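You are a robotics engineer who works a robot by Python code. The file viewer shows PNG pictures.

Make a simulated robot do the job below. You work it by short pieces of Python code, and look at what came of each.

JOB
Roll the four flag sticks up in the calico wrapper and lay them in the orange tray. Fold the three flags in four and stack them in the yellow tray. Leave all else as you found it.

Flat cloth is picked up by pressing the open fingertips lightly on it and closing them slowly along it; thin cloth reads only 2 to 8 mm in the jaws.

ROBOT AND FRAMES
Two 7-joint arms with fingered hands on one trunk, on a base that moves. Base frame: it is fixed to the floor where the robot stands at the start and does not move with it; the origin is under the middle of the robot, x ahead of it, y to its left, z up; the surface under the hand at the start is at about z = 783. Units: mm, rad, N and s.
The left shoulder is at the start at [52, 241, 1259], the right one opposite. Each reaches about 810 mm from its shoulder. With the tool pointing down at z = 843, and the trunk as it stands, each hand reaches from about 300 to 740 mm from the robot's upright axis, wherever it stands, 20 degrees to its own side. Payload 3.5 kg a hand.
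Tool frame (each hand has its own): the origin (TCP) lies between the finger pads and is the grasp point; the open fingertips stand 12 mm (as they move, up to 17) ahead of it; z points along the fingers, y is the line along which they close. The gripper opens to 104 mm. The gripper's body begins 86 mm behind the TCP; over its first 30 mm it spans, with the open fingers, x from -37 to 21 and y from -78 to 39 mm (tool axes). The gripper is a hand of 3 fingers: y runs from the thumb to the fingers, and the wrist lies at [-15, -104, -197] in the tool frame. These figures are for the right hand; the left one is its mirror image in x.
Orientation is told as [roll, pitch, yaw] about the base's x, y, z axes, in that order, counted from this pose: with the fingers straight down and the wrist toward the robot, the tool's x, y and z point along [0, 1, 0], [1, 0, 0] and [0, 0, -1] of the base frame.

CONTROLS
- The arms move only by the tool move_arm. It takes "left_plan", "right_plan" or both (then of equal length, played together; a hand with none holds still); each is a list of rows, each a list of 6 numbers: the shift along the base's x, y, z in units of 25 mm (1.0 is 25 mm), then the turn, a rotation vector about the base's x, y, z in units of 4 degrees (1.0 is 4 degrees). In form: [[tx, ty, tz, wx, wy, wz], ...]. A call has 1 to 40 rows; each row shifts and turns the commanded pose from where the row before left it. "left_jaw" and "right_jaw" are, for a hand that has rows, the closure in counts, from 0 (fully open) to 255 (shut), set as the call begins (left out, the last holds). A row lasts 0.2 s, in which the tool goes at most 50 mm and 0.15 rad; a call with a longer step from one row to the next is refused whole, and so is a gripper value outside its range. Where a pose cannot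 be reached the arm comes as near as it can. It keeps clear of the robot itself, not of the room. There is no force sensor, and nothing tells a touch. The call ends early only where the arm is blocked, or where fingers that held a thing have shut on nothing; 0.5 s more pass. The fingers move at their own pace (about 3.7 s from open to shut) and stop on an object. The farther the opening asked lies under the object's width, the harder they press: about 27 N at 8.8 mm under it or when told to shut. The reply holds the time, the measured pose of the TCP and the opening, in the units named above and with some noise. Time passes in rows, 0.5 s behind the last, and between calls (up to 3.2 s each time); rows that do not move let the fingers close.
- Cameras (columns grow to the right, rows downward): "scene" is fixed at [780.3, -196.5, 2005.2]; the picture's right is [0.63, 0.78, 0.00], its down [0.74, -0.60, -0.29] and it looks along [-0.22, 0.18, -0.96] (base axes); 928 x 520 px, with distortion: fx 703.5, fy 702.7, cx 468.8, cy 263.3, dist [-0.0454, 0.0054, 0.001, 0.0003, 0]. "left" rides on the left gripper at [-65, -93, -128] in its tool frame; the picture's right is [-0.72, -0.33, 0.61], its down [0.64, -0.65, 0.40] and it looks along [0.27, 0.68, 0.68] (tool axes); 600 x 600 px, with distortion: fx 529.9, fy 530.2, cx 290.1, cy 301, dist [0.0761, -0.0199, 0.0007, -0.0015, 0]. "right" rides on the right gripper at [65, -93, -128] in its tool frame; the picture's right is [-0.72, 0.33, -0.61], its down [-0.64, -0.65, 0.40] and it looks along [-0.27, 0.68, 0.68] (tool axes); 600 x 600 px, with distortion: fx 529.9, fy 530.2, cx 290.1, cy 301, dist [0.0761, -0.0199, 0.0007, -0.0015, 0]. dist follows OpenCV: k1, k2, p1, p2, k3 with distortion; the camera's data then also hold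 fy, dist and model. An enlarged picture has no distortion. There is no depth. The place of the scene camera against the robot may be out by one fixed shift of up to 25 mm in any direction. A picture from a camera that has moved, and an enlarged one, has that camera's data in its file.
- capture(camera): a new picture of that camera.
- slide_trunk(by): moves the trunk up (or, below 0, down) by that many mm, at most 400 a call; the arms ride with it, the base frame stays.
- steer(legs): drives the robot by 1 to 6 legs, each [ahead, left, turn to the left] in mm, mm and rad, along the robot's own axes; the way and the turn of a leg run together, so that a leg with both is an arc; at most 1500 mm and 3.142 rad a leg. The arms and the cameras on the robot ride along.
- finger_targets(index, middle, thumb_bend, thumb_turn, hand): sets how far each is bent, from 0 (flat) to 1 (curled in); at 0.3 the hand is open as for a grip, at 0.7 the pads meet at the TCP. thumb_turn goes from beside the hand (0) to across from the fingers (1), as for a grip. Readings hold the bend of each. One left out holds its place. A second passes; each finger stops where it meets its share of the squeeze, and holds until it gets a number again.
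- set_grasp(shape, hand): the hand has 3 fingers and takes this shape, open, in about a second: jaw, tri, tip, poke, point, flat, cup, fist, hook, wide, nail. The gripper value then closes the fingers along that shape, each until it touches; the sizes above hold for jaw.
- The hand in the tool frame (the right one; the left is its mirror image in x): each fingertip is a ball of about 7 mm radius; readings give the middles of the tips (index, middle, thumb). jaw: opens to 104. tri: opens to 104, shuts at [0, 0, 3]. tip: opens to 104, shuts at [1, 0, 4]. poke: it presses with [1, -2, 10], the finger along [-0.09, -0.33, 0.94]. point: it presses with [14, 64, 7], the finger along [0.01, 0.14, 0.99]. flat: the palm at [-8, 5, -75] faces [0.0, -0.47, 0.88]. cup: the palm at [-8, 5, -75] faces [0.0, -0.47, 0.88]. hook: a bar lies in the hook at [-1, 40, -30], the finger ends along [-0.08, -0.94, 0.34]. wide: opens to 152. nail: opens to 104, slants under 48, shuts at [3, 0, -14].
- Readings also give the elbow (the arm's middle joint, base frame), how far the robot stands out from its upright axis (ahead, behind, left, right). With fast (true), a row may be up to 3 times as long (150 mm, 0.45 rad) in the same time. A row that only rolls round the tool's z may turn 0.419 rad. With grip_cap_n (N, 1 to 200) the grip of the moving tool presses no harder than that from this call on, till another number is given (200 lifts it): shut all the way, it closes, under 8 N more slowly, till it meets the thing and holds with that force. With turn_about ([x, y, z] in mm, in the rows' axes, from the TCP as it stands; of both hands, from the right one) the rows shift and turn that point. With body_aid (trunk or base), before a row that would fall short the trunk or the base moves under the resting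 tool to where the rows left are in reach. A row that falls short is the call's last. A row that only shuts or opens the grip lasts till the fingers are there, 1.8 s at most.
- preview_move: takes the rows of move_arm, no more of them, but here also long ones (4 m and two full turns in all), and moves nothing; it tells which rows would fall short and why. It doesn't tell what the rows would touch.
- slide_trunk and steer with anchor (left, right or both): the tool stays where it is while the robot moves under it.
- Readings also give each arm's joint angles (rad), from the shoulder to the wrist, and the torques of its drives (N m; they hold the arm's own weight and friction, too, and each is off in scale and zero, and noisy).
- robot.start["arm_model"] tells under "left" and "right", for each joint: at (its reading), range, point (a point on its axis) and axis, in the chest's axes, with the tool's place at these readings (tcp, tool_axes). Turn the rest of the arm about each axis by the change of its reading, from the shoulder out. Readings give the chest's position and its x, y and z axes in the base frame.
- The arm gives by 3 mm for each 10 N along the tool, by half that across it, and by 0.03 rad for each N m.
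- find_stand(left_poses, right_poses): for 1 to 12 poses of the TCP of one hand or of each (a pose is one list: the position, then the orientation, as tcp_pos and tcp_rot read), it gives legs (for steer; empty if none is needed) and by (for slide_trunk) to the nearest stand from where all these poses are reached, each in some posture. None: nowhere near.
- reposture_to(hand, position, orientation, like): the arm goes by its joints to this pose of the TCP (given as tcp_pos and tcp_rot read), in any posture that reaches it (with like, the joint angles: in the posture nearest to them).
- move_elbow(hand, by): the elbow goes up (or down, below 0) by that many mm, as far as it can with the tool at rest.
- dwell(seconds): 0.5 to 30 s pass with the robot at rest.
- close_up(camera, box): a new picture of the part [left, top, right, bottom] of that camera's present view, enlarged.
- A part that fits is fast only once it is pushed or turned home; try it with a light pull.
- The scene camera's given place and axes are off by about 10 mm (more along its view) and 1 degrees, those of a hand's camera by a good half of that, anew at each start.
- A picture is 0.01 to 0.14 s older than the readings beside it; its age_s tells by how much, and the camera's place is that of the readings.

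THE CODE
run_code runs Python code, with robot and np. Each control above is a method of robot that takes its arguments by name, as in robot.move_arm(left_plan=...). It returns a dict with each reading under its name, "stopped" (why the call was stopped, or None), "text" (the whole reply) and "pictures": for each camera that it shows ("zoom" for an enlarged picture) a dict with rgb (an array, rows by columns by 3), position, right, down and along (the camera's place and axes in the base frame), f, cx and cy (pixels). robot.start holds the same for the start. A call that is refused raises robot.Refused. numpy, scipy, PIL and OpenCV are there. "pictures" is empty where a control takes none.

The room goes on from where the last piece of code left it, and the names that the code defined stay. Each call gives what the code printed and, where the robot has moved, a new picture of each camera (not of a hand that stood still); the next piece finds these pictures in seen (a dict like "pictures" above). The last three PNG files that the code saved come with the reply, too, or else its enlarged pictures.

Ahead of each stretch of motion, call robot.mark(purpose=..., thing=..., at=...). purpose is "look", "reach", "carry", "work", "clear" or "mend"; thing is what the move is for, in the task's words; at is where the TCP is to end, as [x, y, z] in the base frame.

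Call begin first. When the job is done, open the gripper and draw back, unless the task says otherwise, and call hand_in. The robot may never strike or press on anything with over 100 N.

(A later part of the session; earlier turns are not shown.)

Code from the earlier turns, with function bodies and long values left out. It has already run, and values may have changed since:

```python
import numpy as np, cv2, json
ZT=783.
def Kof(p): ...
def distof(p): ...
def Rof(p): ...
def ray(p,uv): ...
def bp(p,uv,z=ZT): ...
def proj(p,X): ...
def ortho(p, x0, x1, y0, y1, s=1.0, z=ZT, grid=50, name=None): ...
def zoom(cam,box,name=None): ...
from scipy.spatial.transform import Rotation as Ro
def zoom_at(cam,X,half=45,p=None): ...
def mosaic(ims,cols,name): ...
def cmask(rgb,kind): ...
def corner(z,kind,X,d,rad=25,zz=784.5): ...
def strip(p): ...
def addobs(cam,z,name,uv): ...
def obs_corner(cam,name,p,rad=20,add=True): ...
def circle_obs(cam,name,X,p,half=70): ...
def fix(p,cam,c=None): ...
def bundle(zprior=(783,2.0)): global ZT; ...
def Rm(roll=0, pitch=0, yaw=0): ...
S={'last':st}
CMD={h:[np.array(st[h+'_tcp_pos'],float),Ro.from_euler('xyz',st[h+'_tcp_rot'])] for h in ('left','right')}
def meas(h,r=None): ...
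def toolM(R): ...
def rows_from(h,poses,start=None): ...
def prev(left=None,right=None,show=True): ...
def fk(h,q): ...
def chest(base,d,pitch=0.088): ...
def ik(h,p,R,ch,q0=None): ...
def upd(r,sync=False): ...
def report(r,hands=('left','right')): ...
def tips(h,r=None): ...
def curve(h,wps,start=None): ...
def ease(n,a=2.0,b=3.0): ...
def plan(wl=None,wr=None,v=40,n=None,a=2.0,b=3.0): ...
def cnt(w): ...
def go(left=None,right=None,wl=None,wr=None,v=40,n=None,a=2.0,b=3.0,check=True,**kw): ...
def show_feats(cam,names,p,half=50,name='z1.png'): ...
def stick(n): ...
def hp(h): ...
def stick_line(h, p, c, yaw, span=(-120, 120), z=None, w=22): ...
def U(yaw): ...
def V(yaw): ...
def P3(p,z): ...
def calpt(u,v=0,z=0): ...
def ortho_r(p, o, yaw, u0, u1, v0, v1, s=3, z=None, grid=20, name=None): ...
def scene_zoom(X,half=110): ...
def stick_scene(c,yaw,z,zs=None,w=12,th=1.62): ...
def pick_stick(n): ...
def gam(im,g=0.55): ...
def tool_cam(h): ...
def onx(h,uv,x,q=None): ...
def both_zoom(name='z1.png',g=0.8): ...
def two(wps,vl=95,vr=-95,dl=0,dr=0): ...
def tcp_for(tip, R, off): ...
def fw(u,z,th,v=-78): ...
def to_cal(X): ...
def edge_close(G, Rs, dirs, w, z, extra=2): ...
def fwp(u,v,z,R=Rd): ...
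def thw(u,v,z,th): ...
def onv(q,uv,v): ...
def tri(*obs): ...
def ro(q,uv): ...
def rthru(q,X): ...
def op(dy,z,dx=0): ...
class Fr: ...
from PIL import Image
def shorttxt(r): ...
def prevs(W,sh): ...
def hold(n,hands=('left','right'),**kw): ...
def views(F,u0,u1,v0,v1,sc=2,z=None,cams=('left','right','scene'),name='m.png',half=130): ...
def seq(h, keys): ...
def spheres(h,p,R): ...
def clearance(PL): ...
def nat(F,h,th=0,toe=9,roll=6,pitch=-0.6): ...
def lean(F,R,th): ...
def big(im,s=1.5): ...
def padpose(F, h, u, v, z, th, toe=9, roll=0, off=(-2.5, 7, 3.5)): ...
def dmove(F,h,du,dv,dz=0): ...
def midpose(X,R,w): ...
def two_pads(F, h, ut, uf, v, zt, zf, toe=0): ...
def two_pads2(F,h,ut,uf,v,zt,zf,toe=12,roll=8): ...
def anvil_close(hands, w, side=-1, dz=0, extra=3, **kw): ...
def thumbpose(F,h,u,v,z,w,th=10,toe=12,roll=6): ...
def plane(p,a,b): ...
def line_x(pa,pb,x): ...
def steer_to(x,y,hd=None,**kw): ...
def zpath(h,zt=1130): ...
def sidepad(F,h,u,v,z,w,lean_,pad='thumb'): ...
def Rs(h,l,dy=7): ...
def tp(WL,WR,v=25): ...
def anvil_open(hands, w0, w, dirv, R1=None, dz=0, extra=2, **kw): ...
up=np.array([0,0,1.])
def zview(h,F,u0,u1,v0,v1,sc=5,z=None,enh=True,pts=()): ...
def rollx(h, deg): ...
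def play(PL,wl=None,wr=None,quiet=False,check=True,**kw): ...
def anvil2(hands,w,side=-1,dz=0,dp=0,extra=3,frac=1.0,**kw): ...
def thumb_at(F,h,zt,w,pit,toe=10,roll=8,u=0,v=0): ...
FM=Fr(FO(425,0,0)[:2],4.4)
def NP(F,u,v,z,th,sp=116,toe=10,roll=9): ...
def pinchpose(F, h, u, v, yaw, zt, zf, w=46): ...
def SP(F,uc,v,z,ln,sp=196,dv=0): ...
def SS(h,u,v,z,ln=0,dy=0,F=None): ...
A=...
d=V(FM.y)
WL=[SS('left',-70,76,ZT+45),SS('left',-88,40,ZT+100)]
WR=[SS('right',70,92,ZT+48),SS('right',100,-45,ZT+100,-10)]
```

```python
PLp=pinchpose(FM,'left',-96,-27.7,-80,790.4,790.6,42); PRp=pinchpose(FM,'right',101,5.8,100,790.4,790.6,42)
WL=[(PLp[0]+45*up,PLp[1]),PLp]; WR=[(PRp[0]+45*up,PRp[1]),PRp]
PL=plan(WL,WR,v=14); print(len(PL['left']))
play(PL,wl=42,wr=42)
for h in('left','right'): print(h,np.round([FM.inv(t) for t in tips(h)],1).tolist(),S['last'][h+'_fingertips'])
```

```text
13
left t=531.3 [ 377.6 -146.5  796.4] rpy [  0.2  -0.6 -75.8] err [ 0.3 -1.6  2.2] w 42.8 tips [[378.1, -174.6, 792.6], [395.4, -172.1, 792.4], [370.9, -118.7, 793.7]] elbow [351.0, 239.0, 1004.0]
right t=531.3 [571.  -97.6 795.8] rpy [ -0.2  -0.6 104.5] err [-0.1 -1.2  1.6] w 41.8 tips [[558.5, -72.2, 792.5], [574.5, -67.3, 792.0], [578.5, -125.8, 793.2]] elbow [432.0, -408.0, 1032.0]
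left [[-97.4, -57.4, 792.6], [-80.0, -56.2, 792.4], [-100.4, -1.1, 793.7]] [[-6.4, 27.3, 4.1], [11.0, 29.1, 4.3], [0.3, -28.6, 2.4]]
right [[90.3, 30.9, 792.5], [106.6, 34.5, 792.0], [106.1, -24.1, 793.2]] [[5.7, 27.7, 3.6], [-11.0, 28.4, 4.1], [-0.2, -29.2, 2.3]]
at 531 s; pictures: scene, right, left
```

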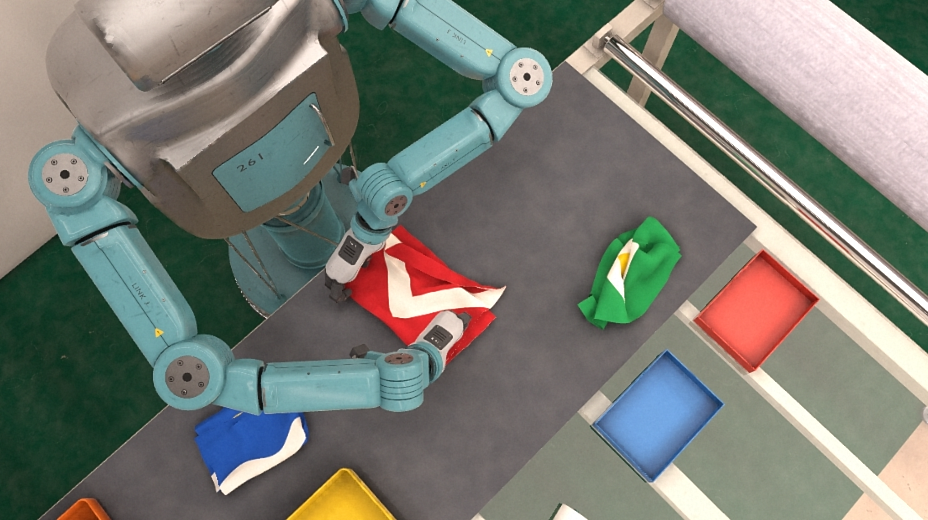

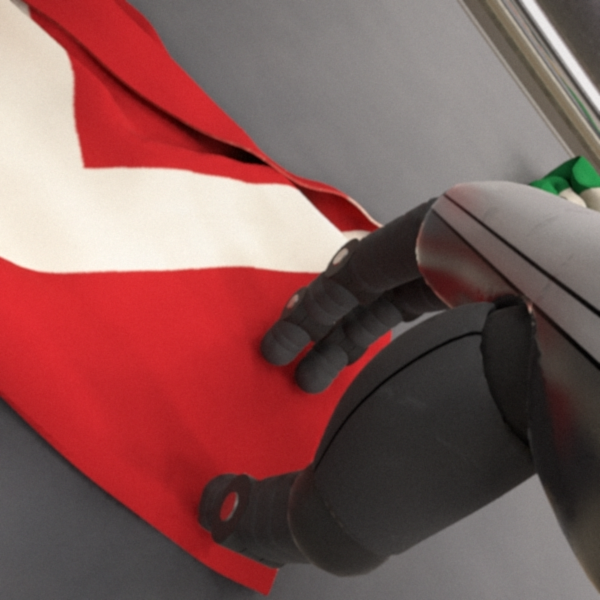

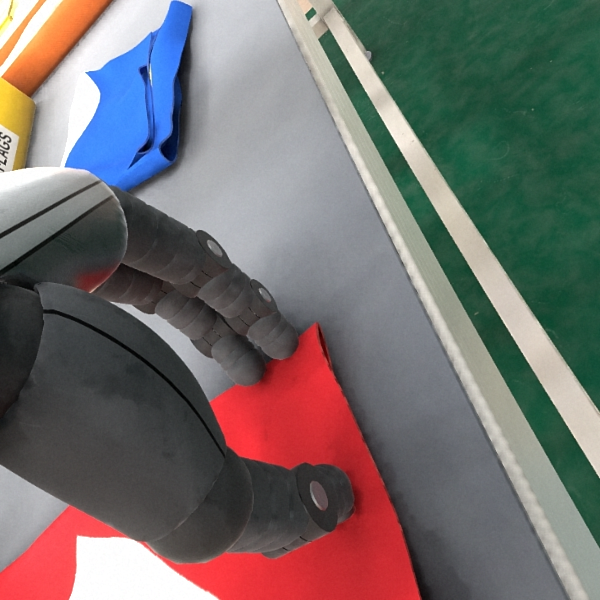

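```python
def close2(spec,extra=3,**kw):
    # spec: hand -> (w, side, dz, dpitch0, dpitch1); side +1 fingers stay, -1 thumb stays, 0 both move
    n=max(max(2,int(round(s[0]/28/0.2))) for s in spec.values()); PL={}
    for h,(w,side,dz,a0,a1) in spec.items():
        p,R=CMD[h]; d=toolM(R)[:,1]*[1,1,0]; d/=np.linalg.norm(d); ax=np.cross([0,0,1],d); m=max(2,int(round(w/28/0.2)))
        Q0=Ro.from_rotvec(np.radians(a0)*ax)*R; Q1=Ro.from_rotvec(np.radians(a1)*ax)*R
        e=side*d*(w/2-2); q=p+e+[0,0,dz]
        PL[h]=seq(h,[(1,p+e/m+[0,0,dz],Q0),(m-1,q,Q1),(n-m+extra,q,Q1)])
    return play(PL,wl=0,wr=0,**kw)
robot.mark(purpose='work',thing='red flag',at=[float(x) for x in FM(-80,60,980)])
close2({'left':(42,+1,-0.4,0.8,0.8),'right':(42,-1,-0.6,0.8,0.8)})
pL=FM.inv(CMD['left'][0]); pR=FM.inv(CMD['right'][0]); print(pL,pR)
go([FM(pL[0],pL[1]+12,845)],[FM(pR[0],pR[1]+8,845)],v=14)
z=scene_zoom(FM(0,20,ZT+20),90); Image.fromarray(z['rgb']).save('a.png')
```

```text
left t=534.1 [ 382.9 -164.5  795.6] rpy [  0.2   0.4 -75.5] err [ 0.9 -1.2  1.8] w 0.6 tips [[376.3, -162.5, 793.3], [393.0, -158.8, 793.1], [379.3, -146.6, 794.5]] elbow [360.0, 218.0, 1002.0]
right t=534.1 [ 576.2 -115.1  796.5] rpy [ -0.2   0.  104.4] err [ 0.3 -0.3  2.9] w 0.0 tips [[567.5, -113.8, 792.7], [585.8, -107.8, 792.9], [577.5, -125.0, 793.0]] elbow [431.0, -418.0, 1033.0]
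[-92.70068462 -46.41134731 793.8       ] [104.29931538 -12.91134731 793.6       ]
left t=536.1 [ 381.9 -152.6  845.9] rpy [  0.1   0.4 -75.5] err [ 0.8 -1.3  0.9] w 0.0 tips [[375.7, -151.4, 843.5], [391.7, -145.7, 843.6], [377.2, -134.6, 843.3]] elbow [367.0, 230.0, 1029.0]
right t=536.1 [ 575.4 -107.9  845.8] rpy [-1.000e-01  0.000e+00  1.045e+02] err [ 0.2 -1.1  0.8] w 0.0 tips [[566.7, -106.6, 842.0], [585.4, -101.2, 842.0], [576.7, -117.8, 842.3]] elbow [438.0, -421.0, 1054.0]
at 536 s; pictures: scene, right, left, a.png
```

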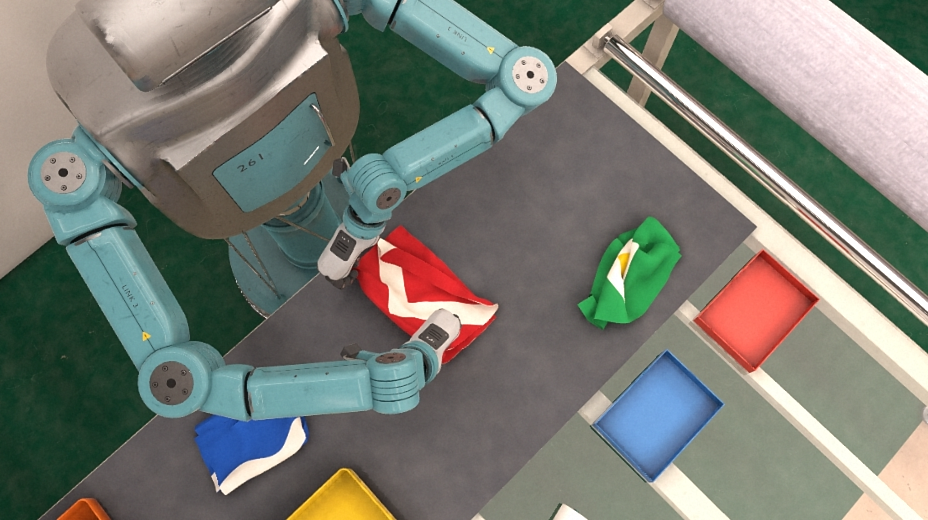

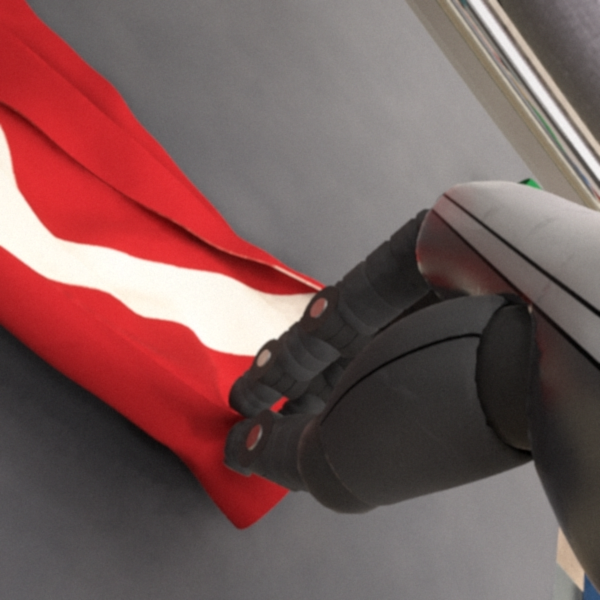

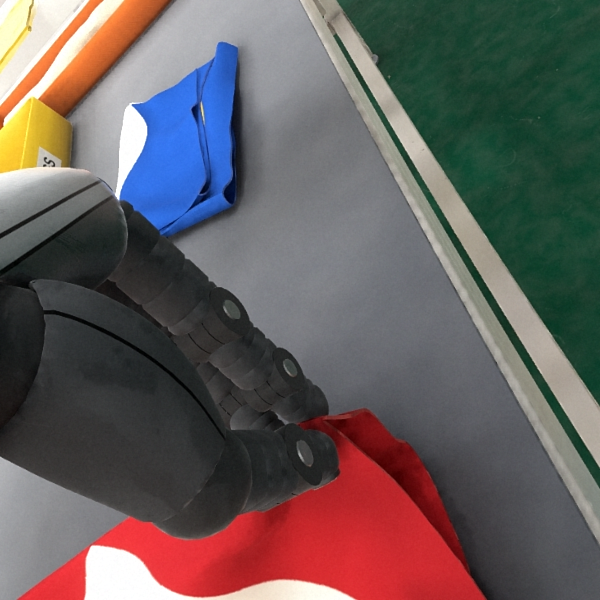

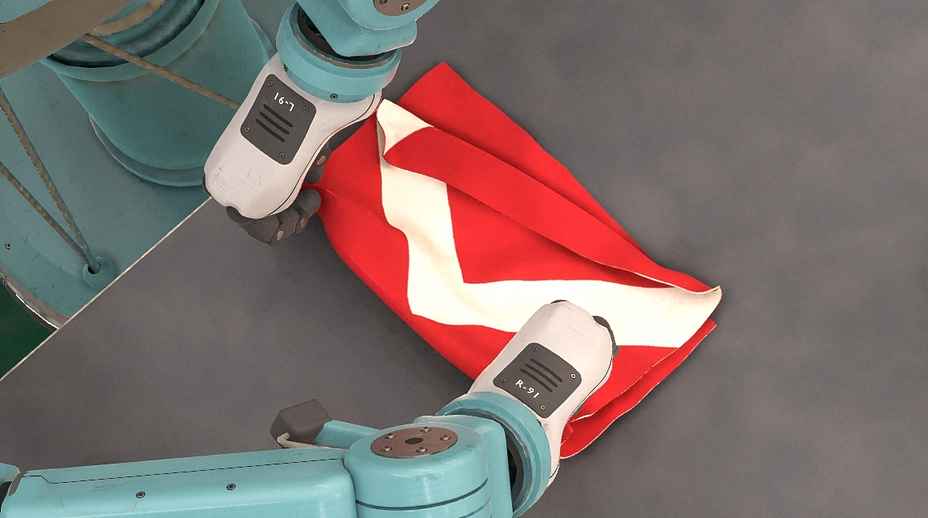

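```python
views(FM,-140,170,-110,170,sc=2,cams=('right','scene'),half=130)
z2=zoom('right',[120,280,380,540])['rgb']; Image.fromarray(gam(z2,1.3)).save('c.png')
```

```text
at 536 s; pictures: m.png, c.png
```

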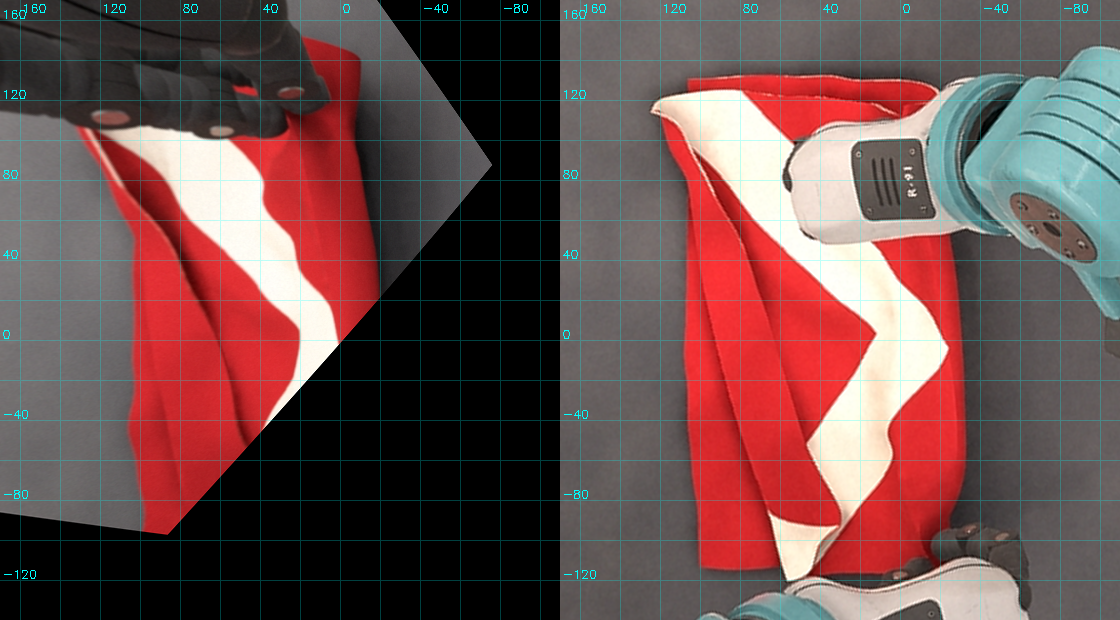

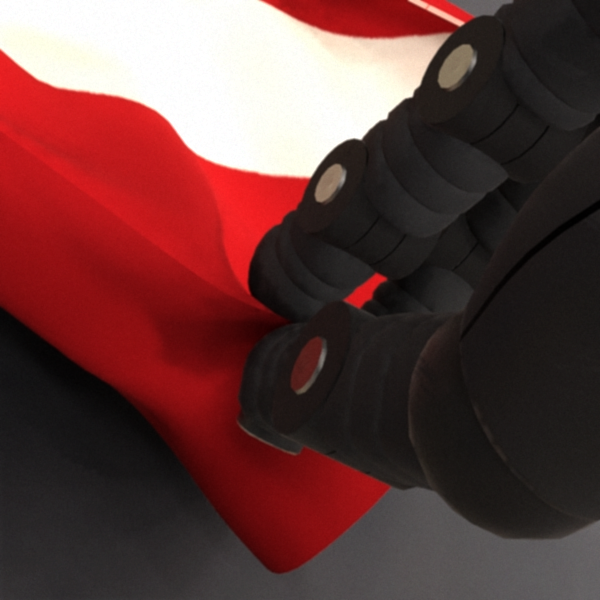

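```python
K=[SP(FM,10,25,915,0,200,dv=18),SP(FM,18,100,985,-10,200)]
go([k[0] for k in K],[k[1] for k in K],v=22)
z=scene_zoom(FM(15,100,880),90); Image.fromarray(z['rgb']).save('a.png')
z1=zoom('left',[250,300,600,600])['rgb']; Image.fromarray(z1).save('c.png')
```

```text
left t=539.0 [382.3 -17.6 985.9] rpy [ -0.1   9.9 -85.6] err [ 0.9 -1.1  0.9] w 0.0 tips [[376.4, -15.0, 984.0], [393.1, -12.2, 984.2], [379.3, 0.1, 985.9]] elbow [328.0, 319.0, 1143.0]
right t=539.0 [581.1  -2.4 985.3] rpy [ 0.  -9.9 94.2] err [ 0.3 -1.3  0.3] w 0.0 tips [[572.7, 1.0, 982.1], [591.2, 1.7, 982.0], [580.6, -11.6, 980.1]] elbow [452.0, -366.0, 1113.0]
at 540 s; pictures: scene, right, left, a.png, c.png
```

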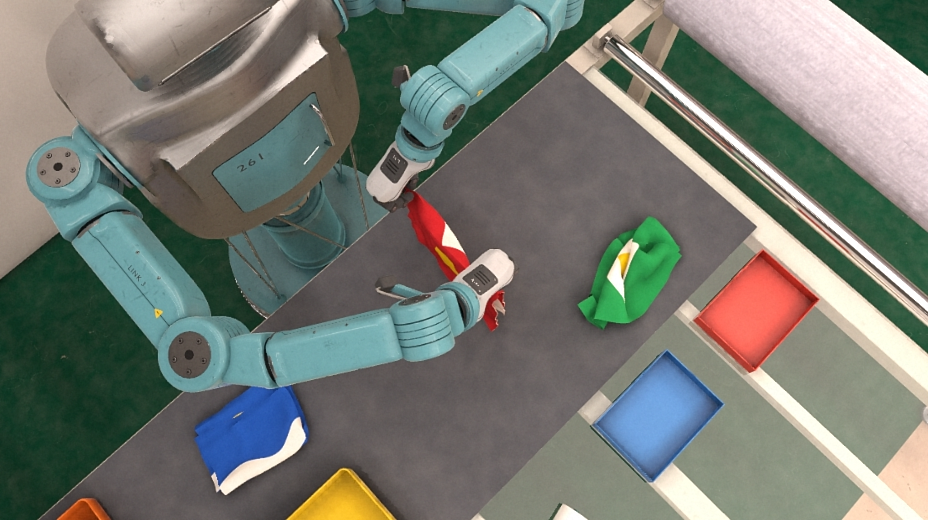

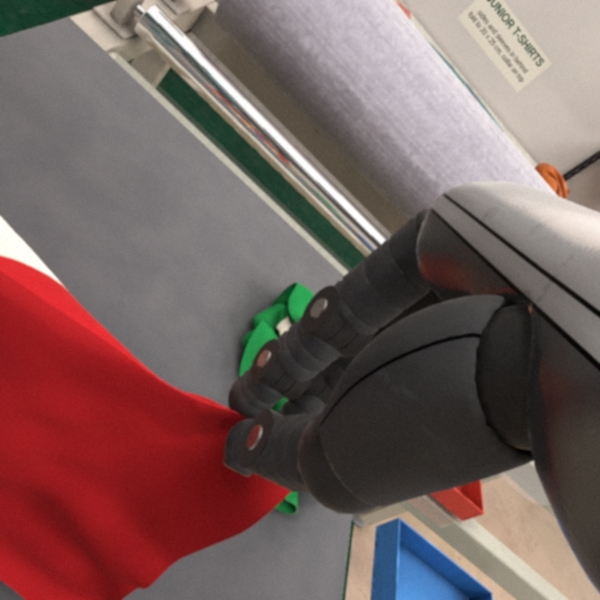

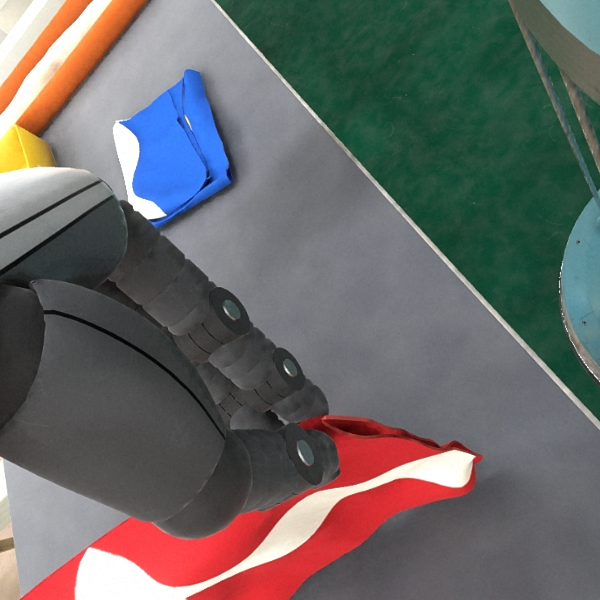

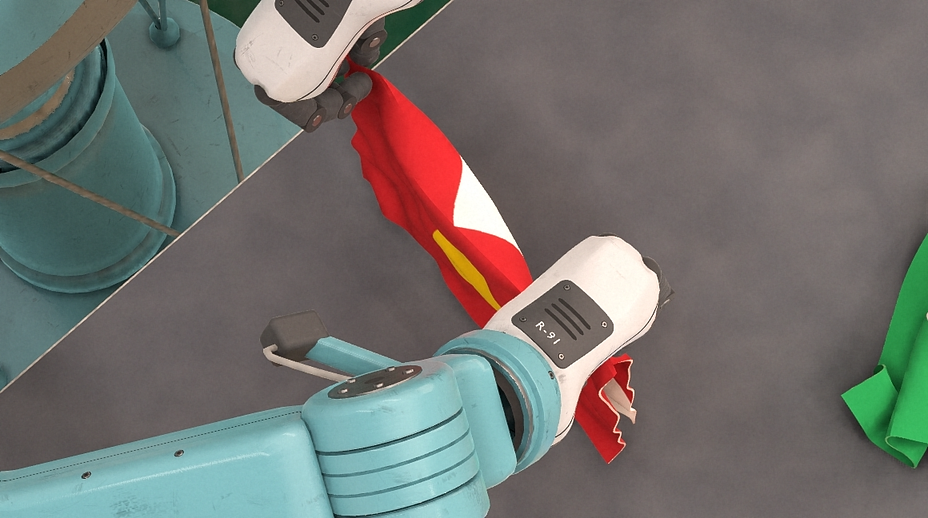

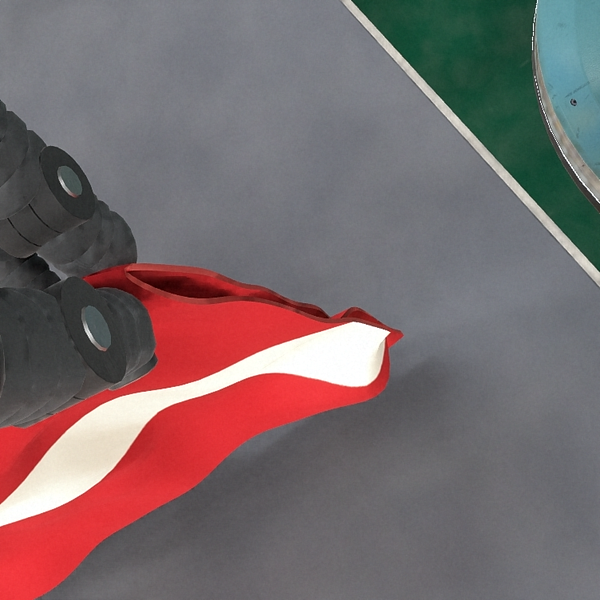

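```python
K=[SP(FM,18,84,957,-10,200),SP(FM,20,0,890,-14,200),SP(FM,22,-65,835,-16,200),SP(FM,22,-104,802,-16,200)]
PL,n,t,c=tp([k[0] for k in K],[k[1] for k in K],v=20); print(n,t,c)
robot.mark(purpose='work',thing='red flag',at=[float(x) for x in K[-1][0][0]])
if t=='OK':
    play(PL)
    views(FM,-130,180,-150,130,sc=2,cams=('left','right','scene'),half=130)
```

```text
17 OK 101
left t=545.5 [ 401.6 -220.4  802.3] rpy [  0.   16.  -85.7] err [ 0.5 -0.8  0.3] w 0.0 tips [[395.2, -217.0, 801.3], [412.4, -214.9, 801.1], [398.7, -202.8, 804.2]] elbow [404.0, 105.0, 1049.0]
right t=545.5 [ 600.8 -205.5  802.1] rpy [  0.3 -15.9  94.5] err [ 0.3 -1.3  0.1] w 0.0 tips [[592.4, -201.8, 799.4], [610.9, -201.0, 799.1], [600.3, -214.1, 796.0]] elbow [391.0, -500.0, 1003.0]
at 546 s; pictures: scene, right, left, m.png
```

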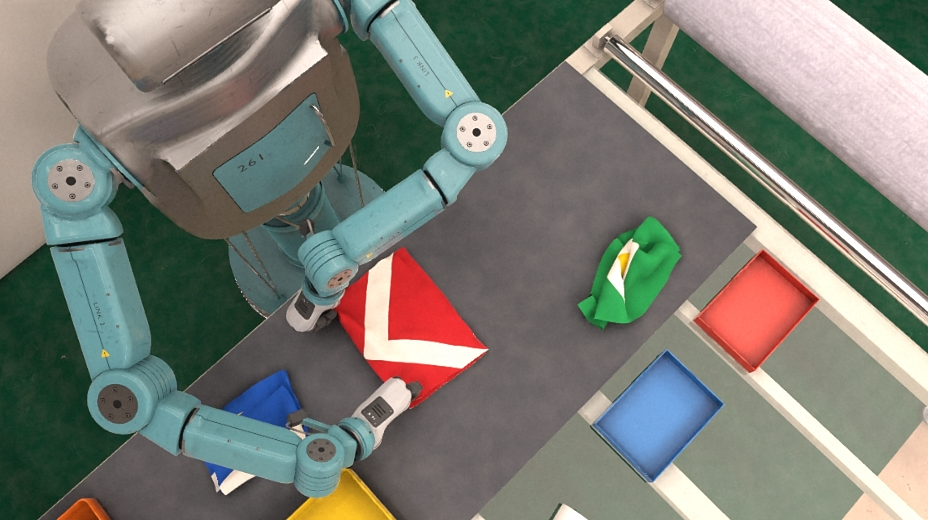

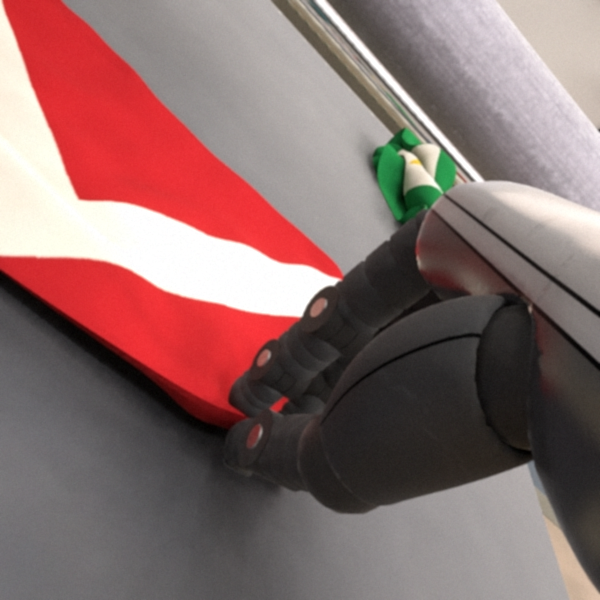

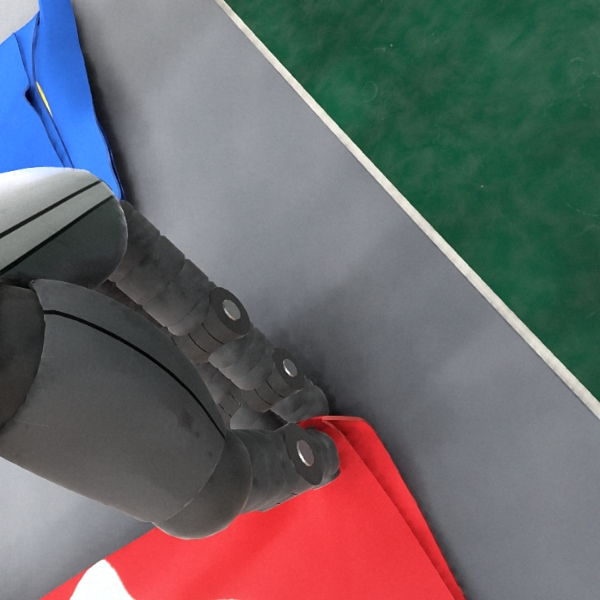

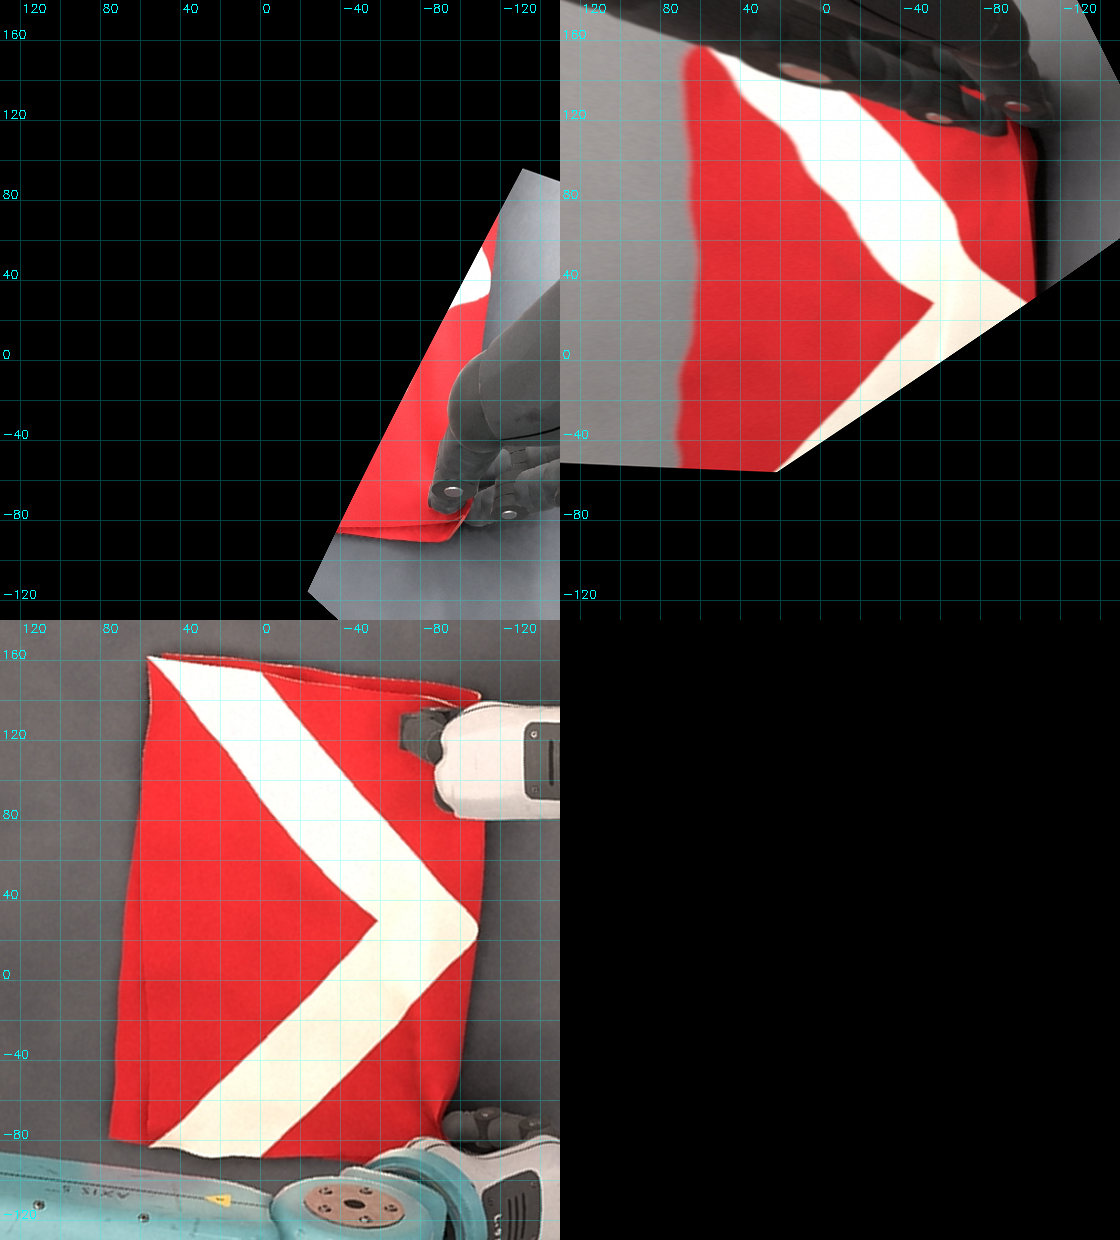

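```python
def sview(F,u0,u1,v0,v1,sc=4,enh=5,half=None):
    half=half or max(u1-u0,v1-v0)*0.62*0.62
    q=scene_zoom(F((u0+u1)/2,(v0+v1)/2,ZT),half)
    if enh:
        g=q['rgb'].max(2).astype(np.float32); g=cv2.GaussianBlur(g,(0,0),1.2); d=np.clip(g-cv2.GaussianBlur(g,(0,0),7),-12,12)
        q=dict(q); q['rgb']=np.clip(q['rgb']*0.8+d[...,None]*enh+20,0,255).astype(np.uint8)
    return F.view(q,u0,u1,v0,v1,sc=sc)
mosaic([sview(FM,-30,130,20,100,5,0),sview(FM,-30,130,20,100,5,7)],2,'m.png')
```

```text
at 546 s; pictures: m.png
```

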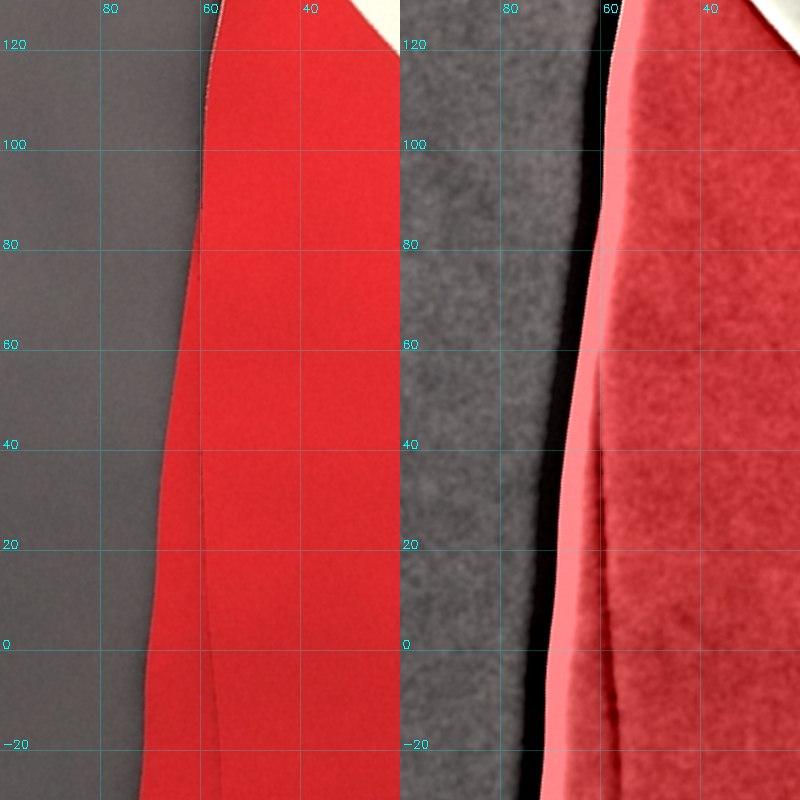

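```python
robot.mark(purpose='reach',thing='red flag',at=[float(x) for x in FM(36,55,795)])
def ppose(F,h,pt,pf,zt,zf,roll=8):
    # thumb ball at pt=(u,v), middle-finger ball at pf=(u,v); returns (pos,R),w
    pt=np.array(pt,float); pf=np.array(pf,float); d=pf-pt; L=np.linalg.norm(d); span=np.sqrt(L*L-11*11)
    G=Fr(F(*((pt+pf)/2),0)[:2],F.y+np.degrees(np.arctan2(d[1],d[0])))
    toe=np.degrees(np.arcsin(11/L)); pit=-np.degrees(np.arcsin((zf-zt+11*np.sin(np.radians(roll))+0.5)/span))
    R=nat(G,h,0,toe,roll,pit); return (tcp_for(G(-L/2,0,zt),R,(0,-span/2,3.4)),R),span-14.5
(pl,Rl_),wl_=ppose(FM,'left',(2,50),(71,53),791.2,791.0); (pr,Rr_),wr_=ppose(FM,'right',(-10,-96),(58,-101),791.2,791.0)
print(FM.inv(pl),FM.inv(pr),wl_,wr_)
A={h:seq(h,[(3,dmove(FM,h,0,-3,4),CMD[h][1])]) for h in CMD}
sv={h:list(CMD[h]) for h in CMD}
for h in CMD: CMD[h]=list(A[h][-1])
B=plan([SS('left',-76,-105,850,-8),(FM(-30,0,880),nat(FM,'left',0,45,4,0)),(pl+50*up,Rl_)],[SS('right',120,-110,850,-8),(FM(70,-125,880),nat(FM,'right',0,45,4,0)),(pr+50*up,Rr_)],v=44); CMD.update(sv)
P={h:A[h]+B[h] for h in A}; print(shorttxt(prev(P['left'],P['right'],show=False)),clearance(P))
if min(clearance(P))>15:
    play(P,wl=wl_,wr=wr_)
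    views(FM,-110,190,-150,110,sc=2,cams=('left','right','scene'),half=130)
```

```text
[ 35.81369242  46.51920053 795.4811494 ] [ 23.45134845 -93.50213598 795.48111695] 53.68357573492314 52.790415365042875
OK [101, 101, 101, 101, 101, 93, 89, 89, 88, 81, 79, 79, 81, 85, 63, 40, 28, 24]
left t=549.6 [503.5 -62.1 845.1] rpy [-8.  -1.5 -2.1] err [ 0.5 -1.3 -0.4] w 52.8 tips [[536.3, -71.4, 842.9], [537.7, -52.9, 840.1], [469.0, -62.1, 841.9]] elbow [344.0, 259.0, 1014.0]
right t=549.6 [ 501.3 -202.2  845.4] rpy [ 7.8 -1.5  9.4] err [-0.1 -0.9 -0.1] w 52.0 tips [[533.2, -190.9, 843.4], [535.4, -208.3, 841.0], [468.0, -208.9, 842.1]] elbow [376.0, -540.0, 1022.0]
at 550 s; pictures: scene, right, left, m.png
```

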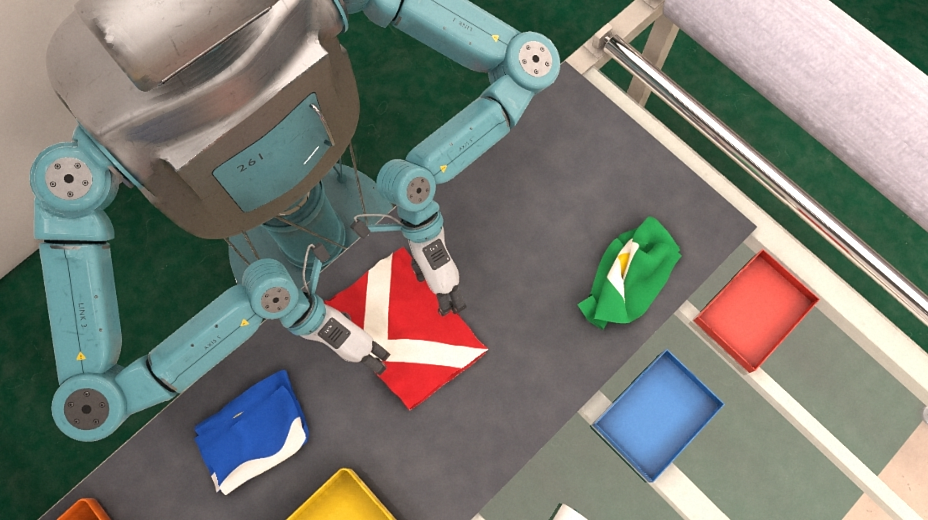

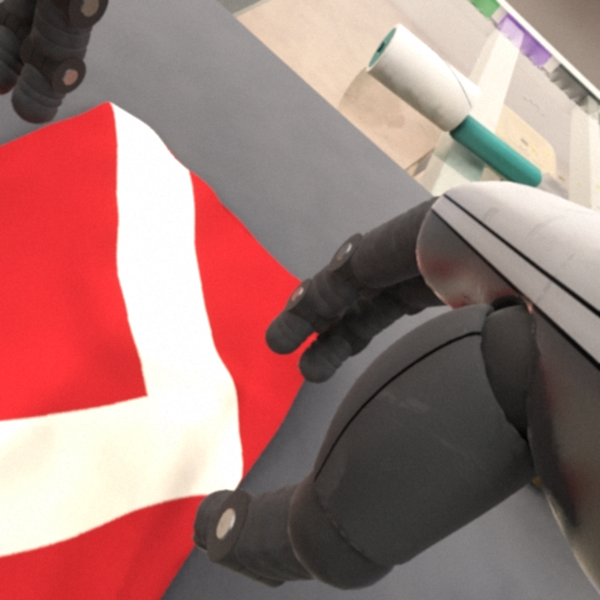

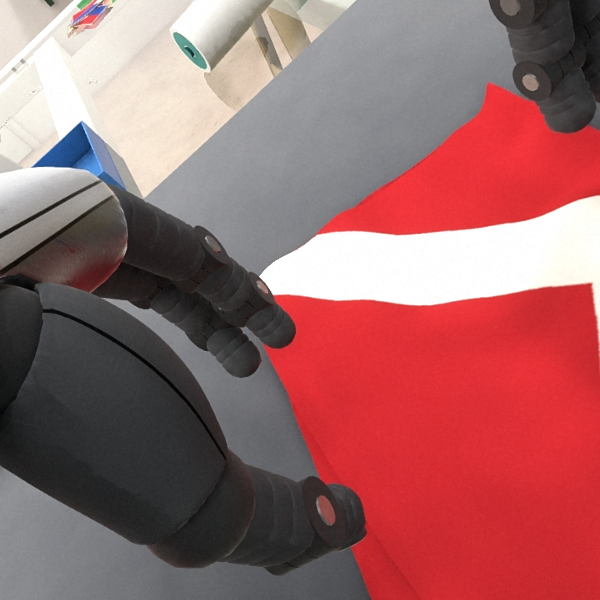

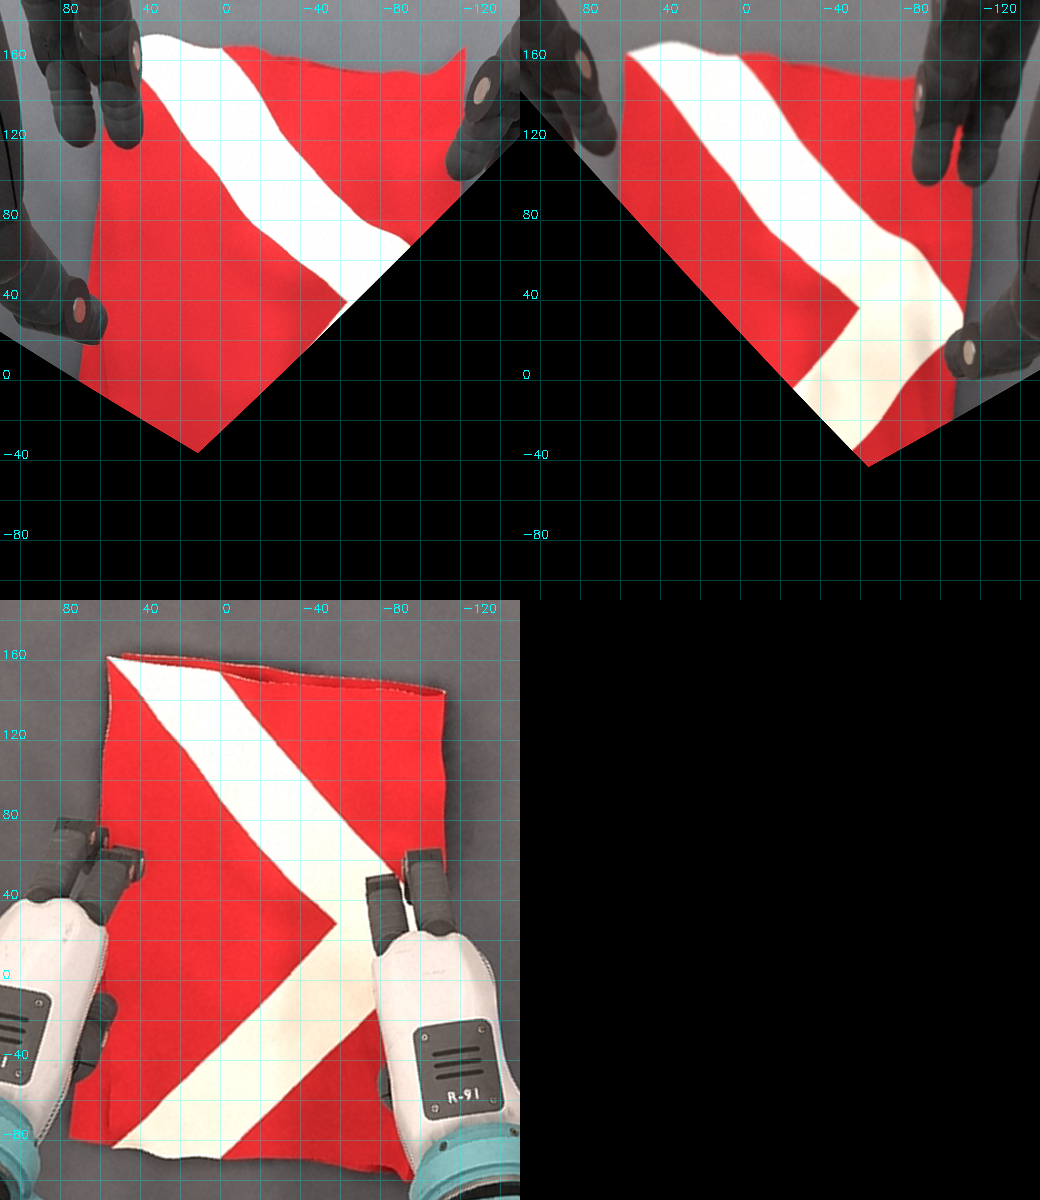

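```python
(pr,Rr_),wr_=ppose(FM,'right',(-13,-96),(55,-102),790.3,789.5)
a0,_=ppose(FM,'left',(2,51),(71,54),791.2,790.3); a1,_=ppose(FM,'left',(2,44),(71,41),791.2,790.3)
a2,_=ppose(FM,'left',(2,63),(71,57),809,808.2)
P={'left':seq('left',[(3,a0[0]+12*up,a0[1]),(2,*a0),(4,*a1),(2,a1[0]+12*up,a1[1]),(2,*a2)]),'right':seq('right',[(3,pr+12*up,Rr_),(2,pr,Rr_),(8,pr,Rr_)])}
print(clearance(P)); robot.mark(purpose='work',thing='red flag',at=[float(x) for x in a1[0]])
play(P)
for h in('left','right'): print(h,np.round([FM.inv(t) for t in tips(h)],1).tolist(),S['last'][h+'_fingertips'])
pts=[FM.inv(t)[:2] for t in tips('left')]
mosaic([zview('left',FM,-30,110,10,100,5,pts=pts,enh=False),zview('left',FM,-30,110,10,100,5,pts=pts),sview(FM,-30,110,10,100,5,5)],3,'m.png')
```

```text
[24, 24, 24, 24, 24, 24, 24, 23, 23, 23, 24, 35, 46]
left t=552.9 [501.9 -53.2 813.5] rpy [-7.9 -1.  -9.7] err [ 0.2 -1.   0.5] w 53.4 tips [[533.2, -66.8, 810.9], [537.0, -48.5, 808.2], [467.9, -49.0, 808.8]] elbow [329.0, 276.0, 1009.0]
right t=552.9 [ 499.7 -203.4  796.4] rpy [ 8.1 -1.5  8.4] err [ 1.1 -1.4  2.1] w 52.4 tips [[531.8, -192.6, 794.5], [533.7, -210.1, 792.0], [465.2, -207.9, 794.3]] elbow [365.0, -539.0, 1001.0]
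left [[65.5, 38.2, 810.9], [70.6, 56.1, 808.2], [1.7, 60.9, 808.8]] [[-7.6, 33.1, 4.2], [11.2, 33.7, 4.4], [-1.0, -34.3, 4.3]]
right [[54.4, -87.2, 794.5], [54.9, -104.7, 792.0], [-13.1, -97.3, 794.3]] [[5.5, 33.3, 3.6], [-12.2, 32.5, 3.6], [0.4, -34.8, 1.3]]
at 553 s; pictures: scene, right, left, m.png
```

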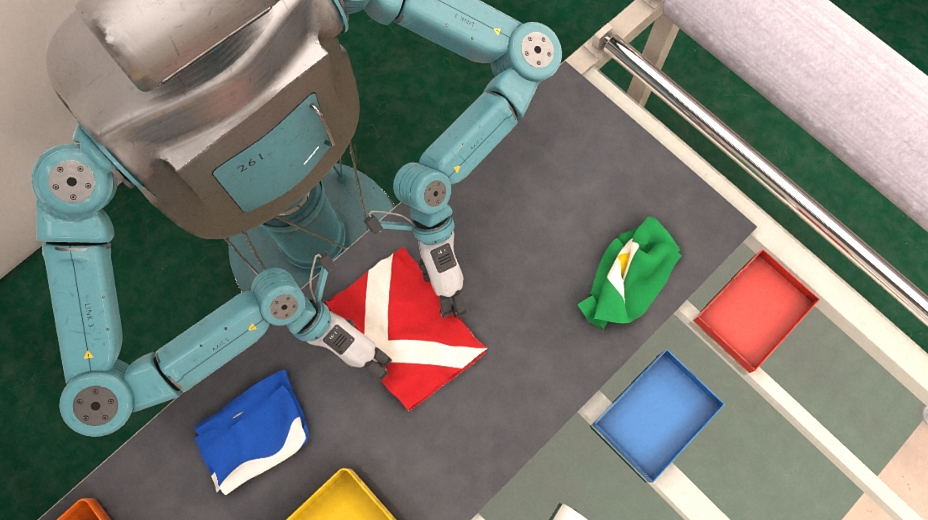

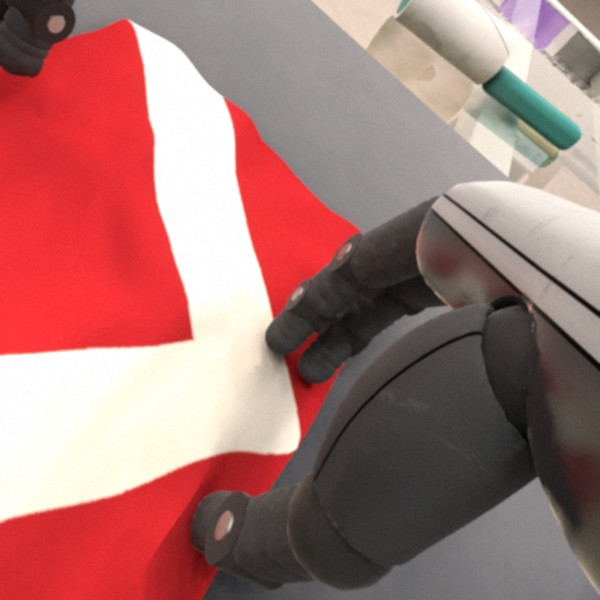

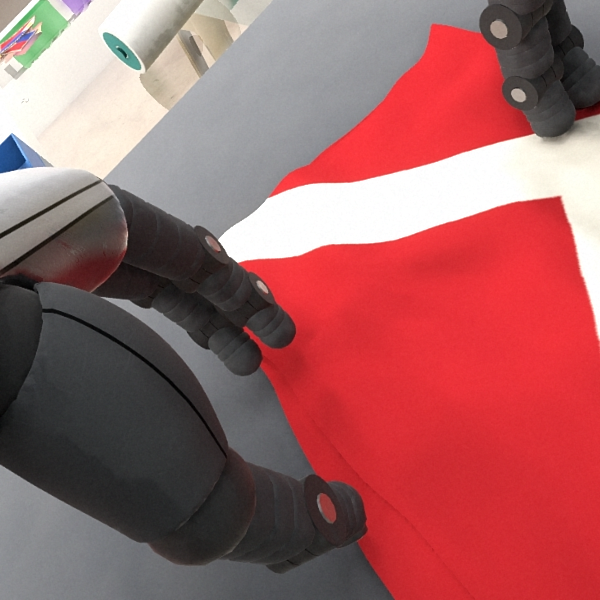

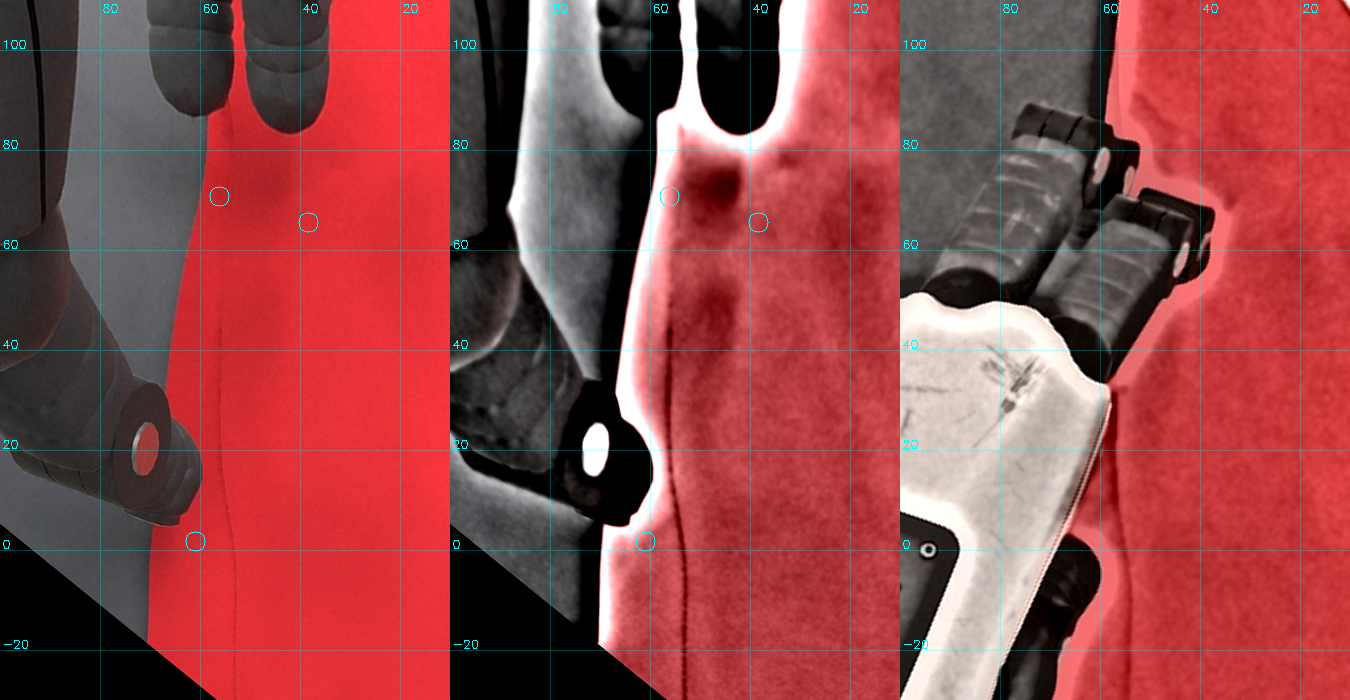

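```python
a0,_=ppose(FM,'left',(1,47),(70,50.5),791.2,789.8); a1,_=ppose(FM,'left',(2,36),(69.5,24),791.2,789.8)
a2,_=ppose(FM,'left',(2,63),(70.5,54),809,808.2)
P={'left':seq('left',[(2,a0[0]+10*up,a0[1]),(2,*a0),(6,*a1),(2,a1[0]+14*up,a1[1]),(2,*a2)])}
print(clearance(P))
if min(clearance(P))>6:
    play(P)
    pts=[FM.inv(t)[:2] for t in tips('left')]
    mosaic([zview('left',FM,-30,110,10,100,5,pts=pts,enh=False),zview('left',FM,-30,110,10,100,5,pts=pts),sview(FM,-30,110,10,100,5,5)],3,'m.png')
```

```text
[33, 21, 20, 20, 20, 21, 21, 22, 23, 24, 24, 25, 37, 49]
left t=556.1 [502.1 -55.3 812.8] rpy [ -8.1  -1.  -12.1] err [ 0.7 -1.6 -0.2] w 52.8 tips [[532.8, -70.2, 810.3], [537.3, -52.1, 807.4], [467.6, -48.6, 809.3]] elbow [329.9, 278.0, 1014.0]
at 556 s; pictures: scene, m.png
```

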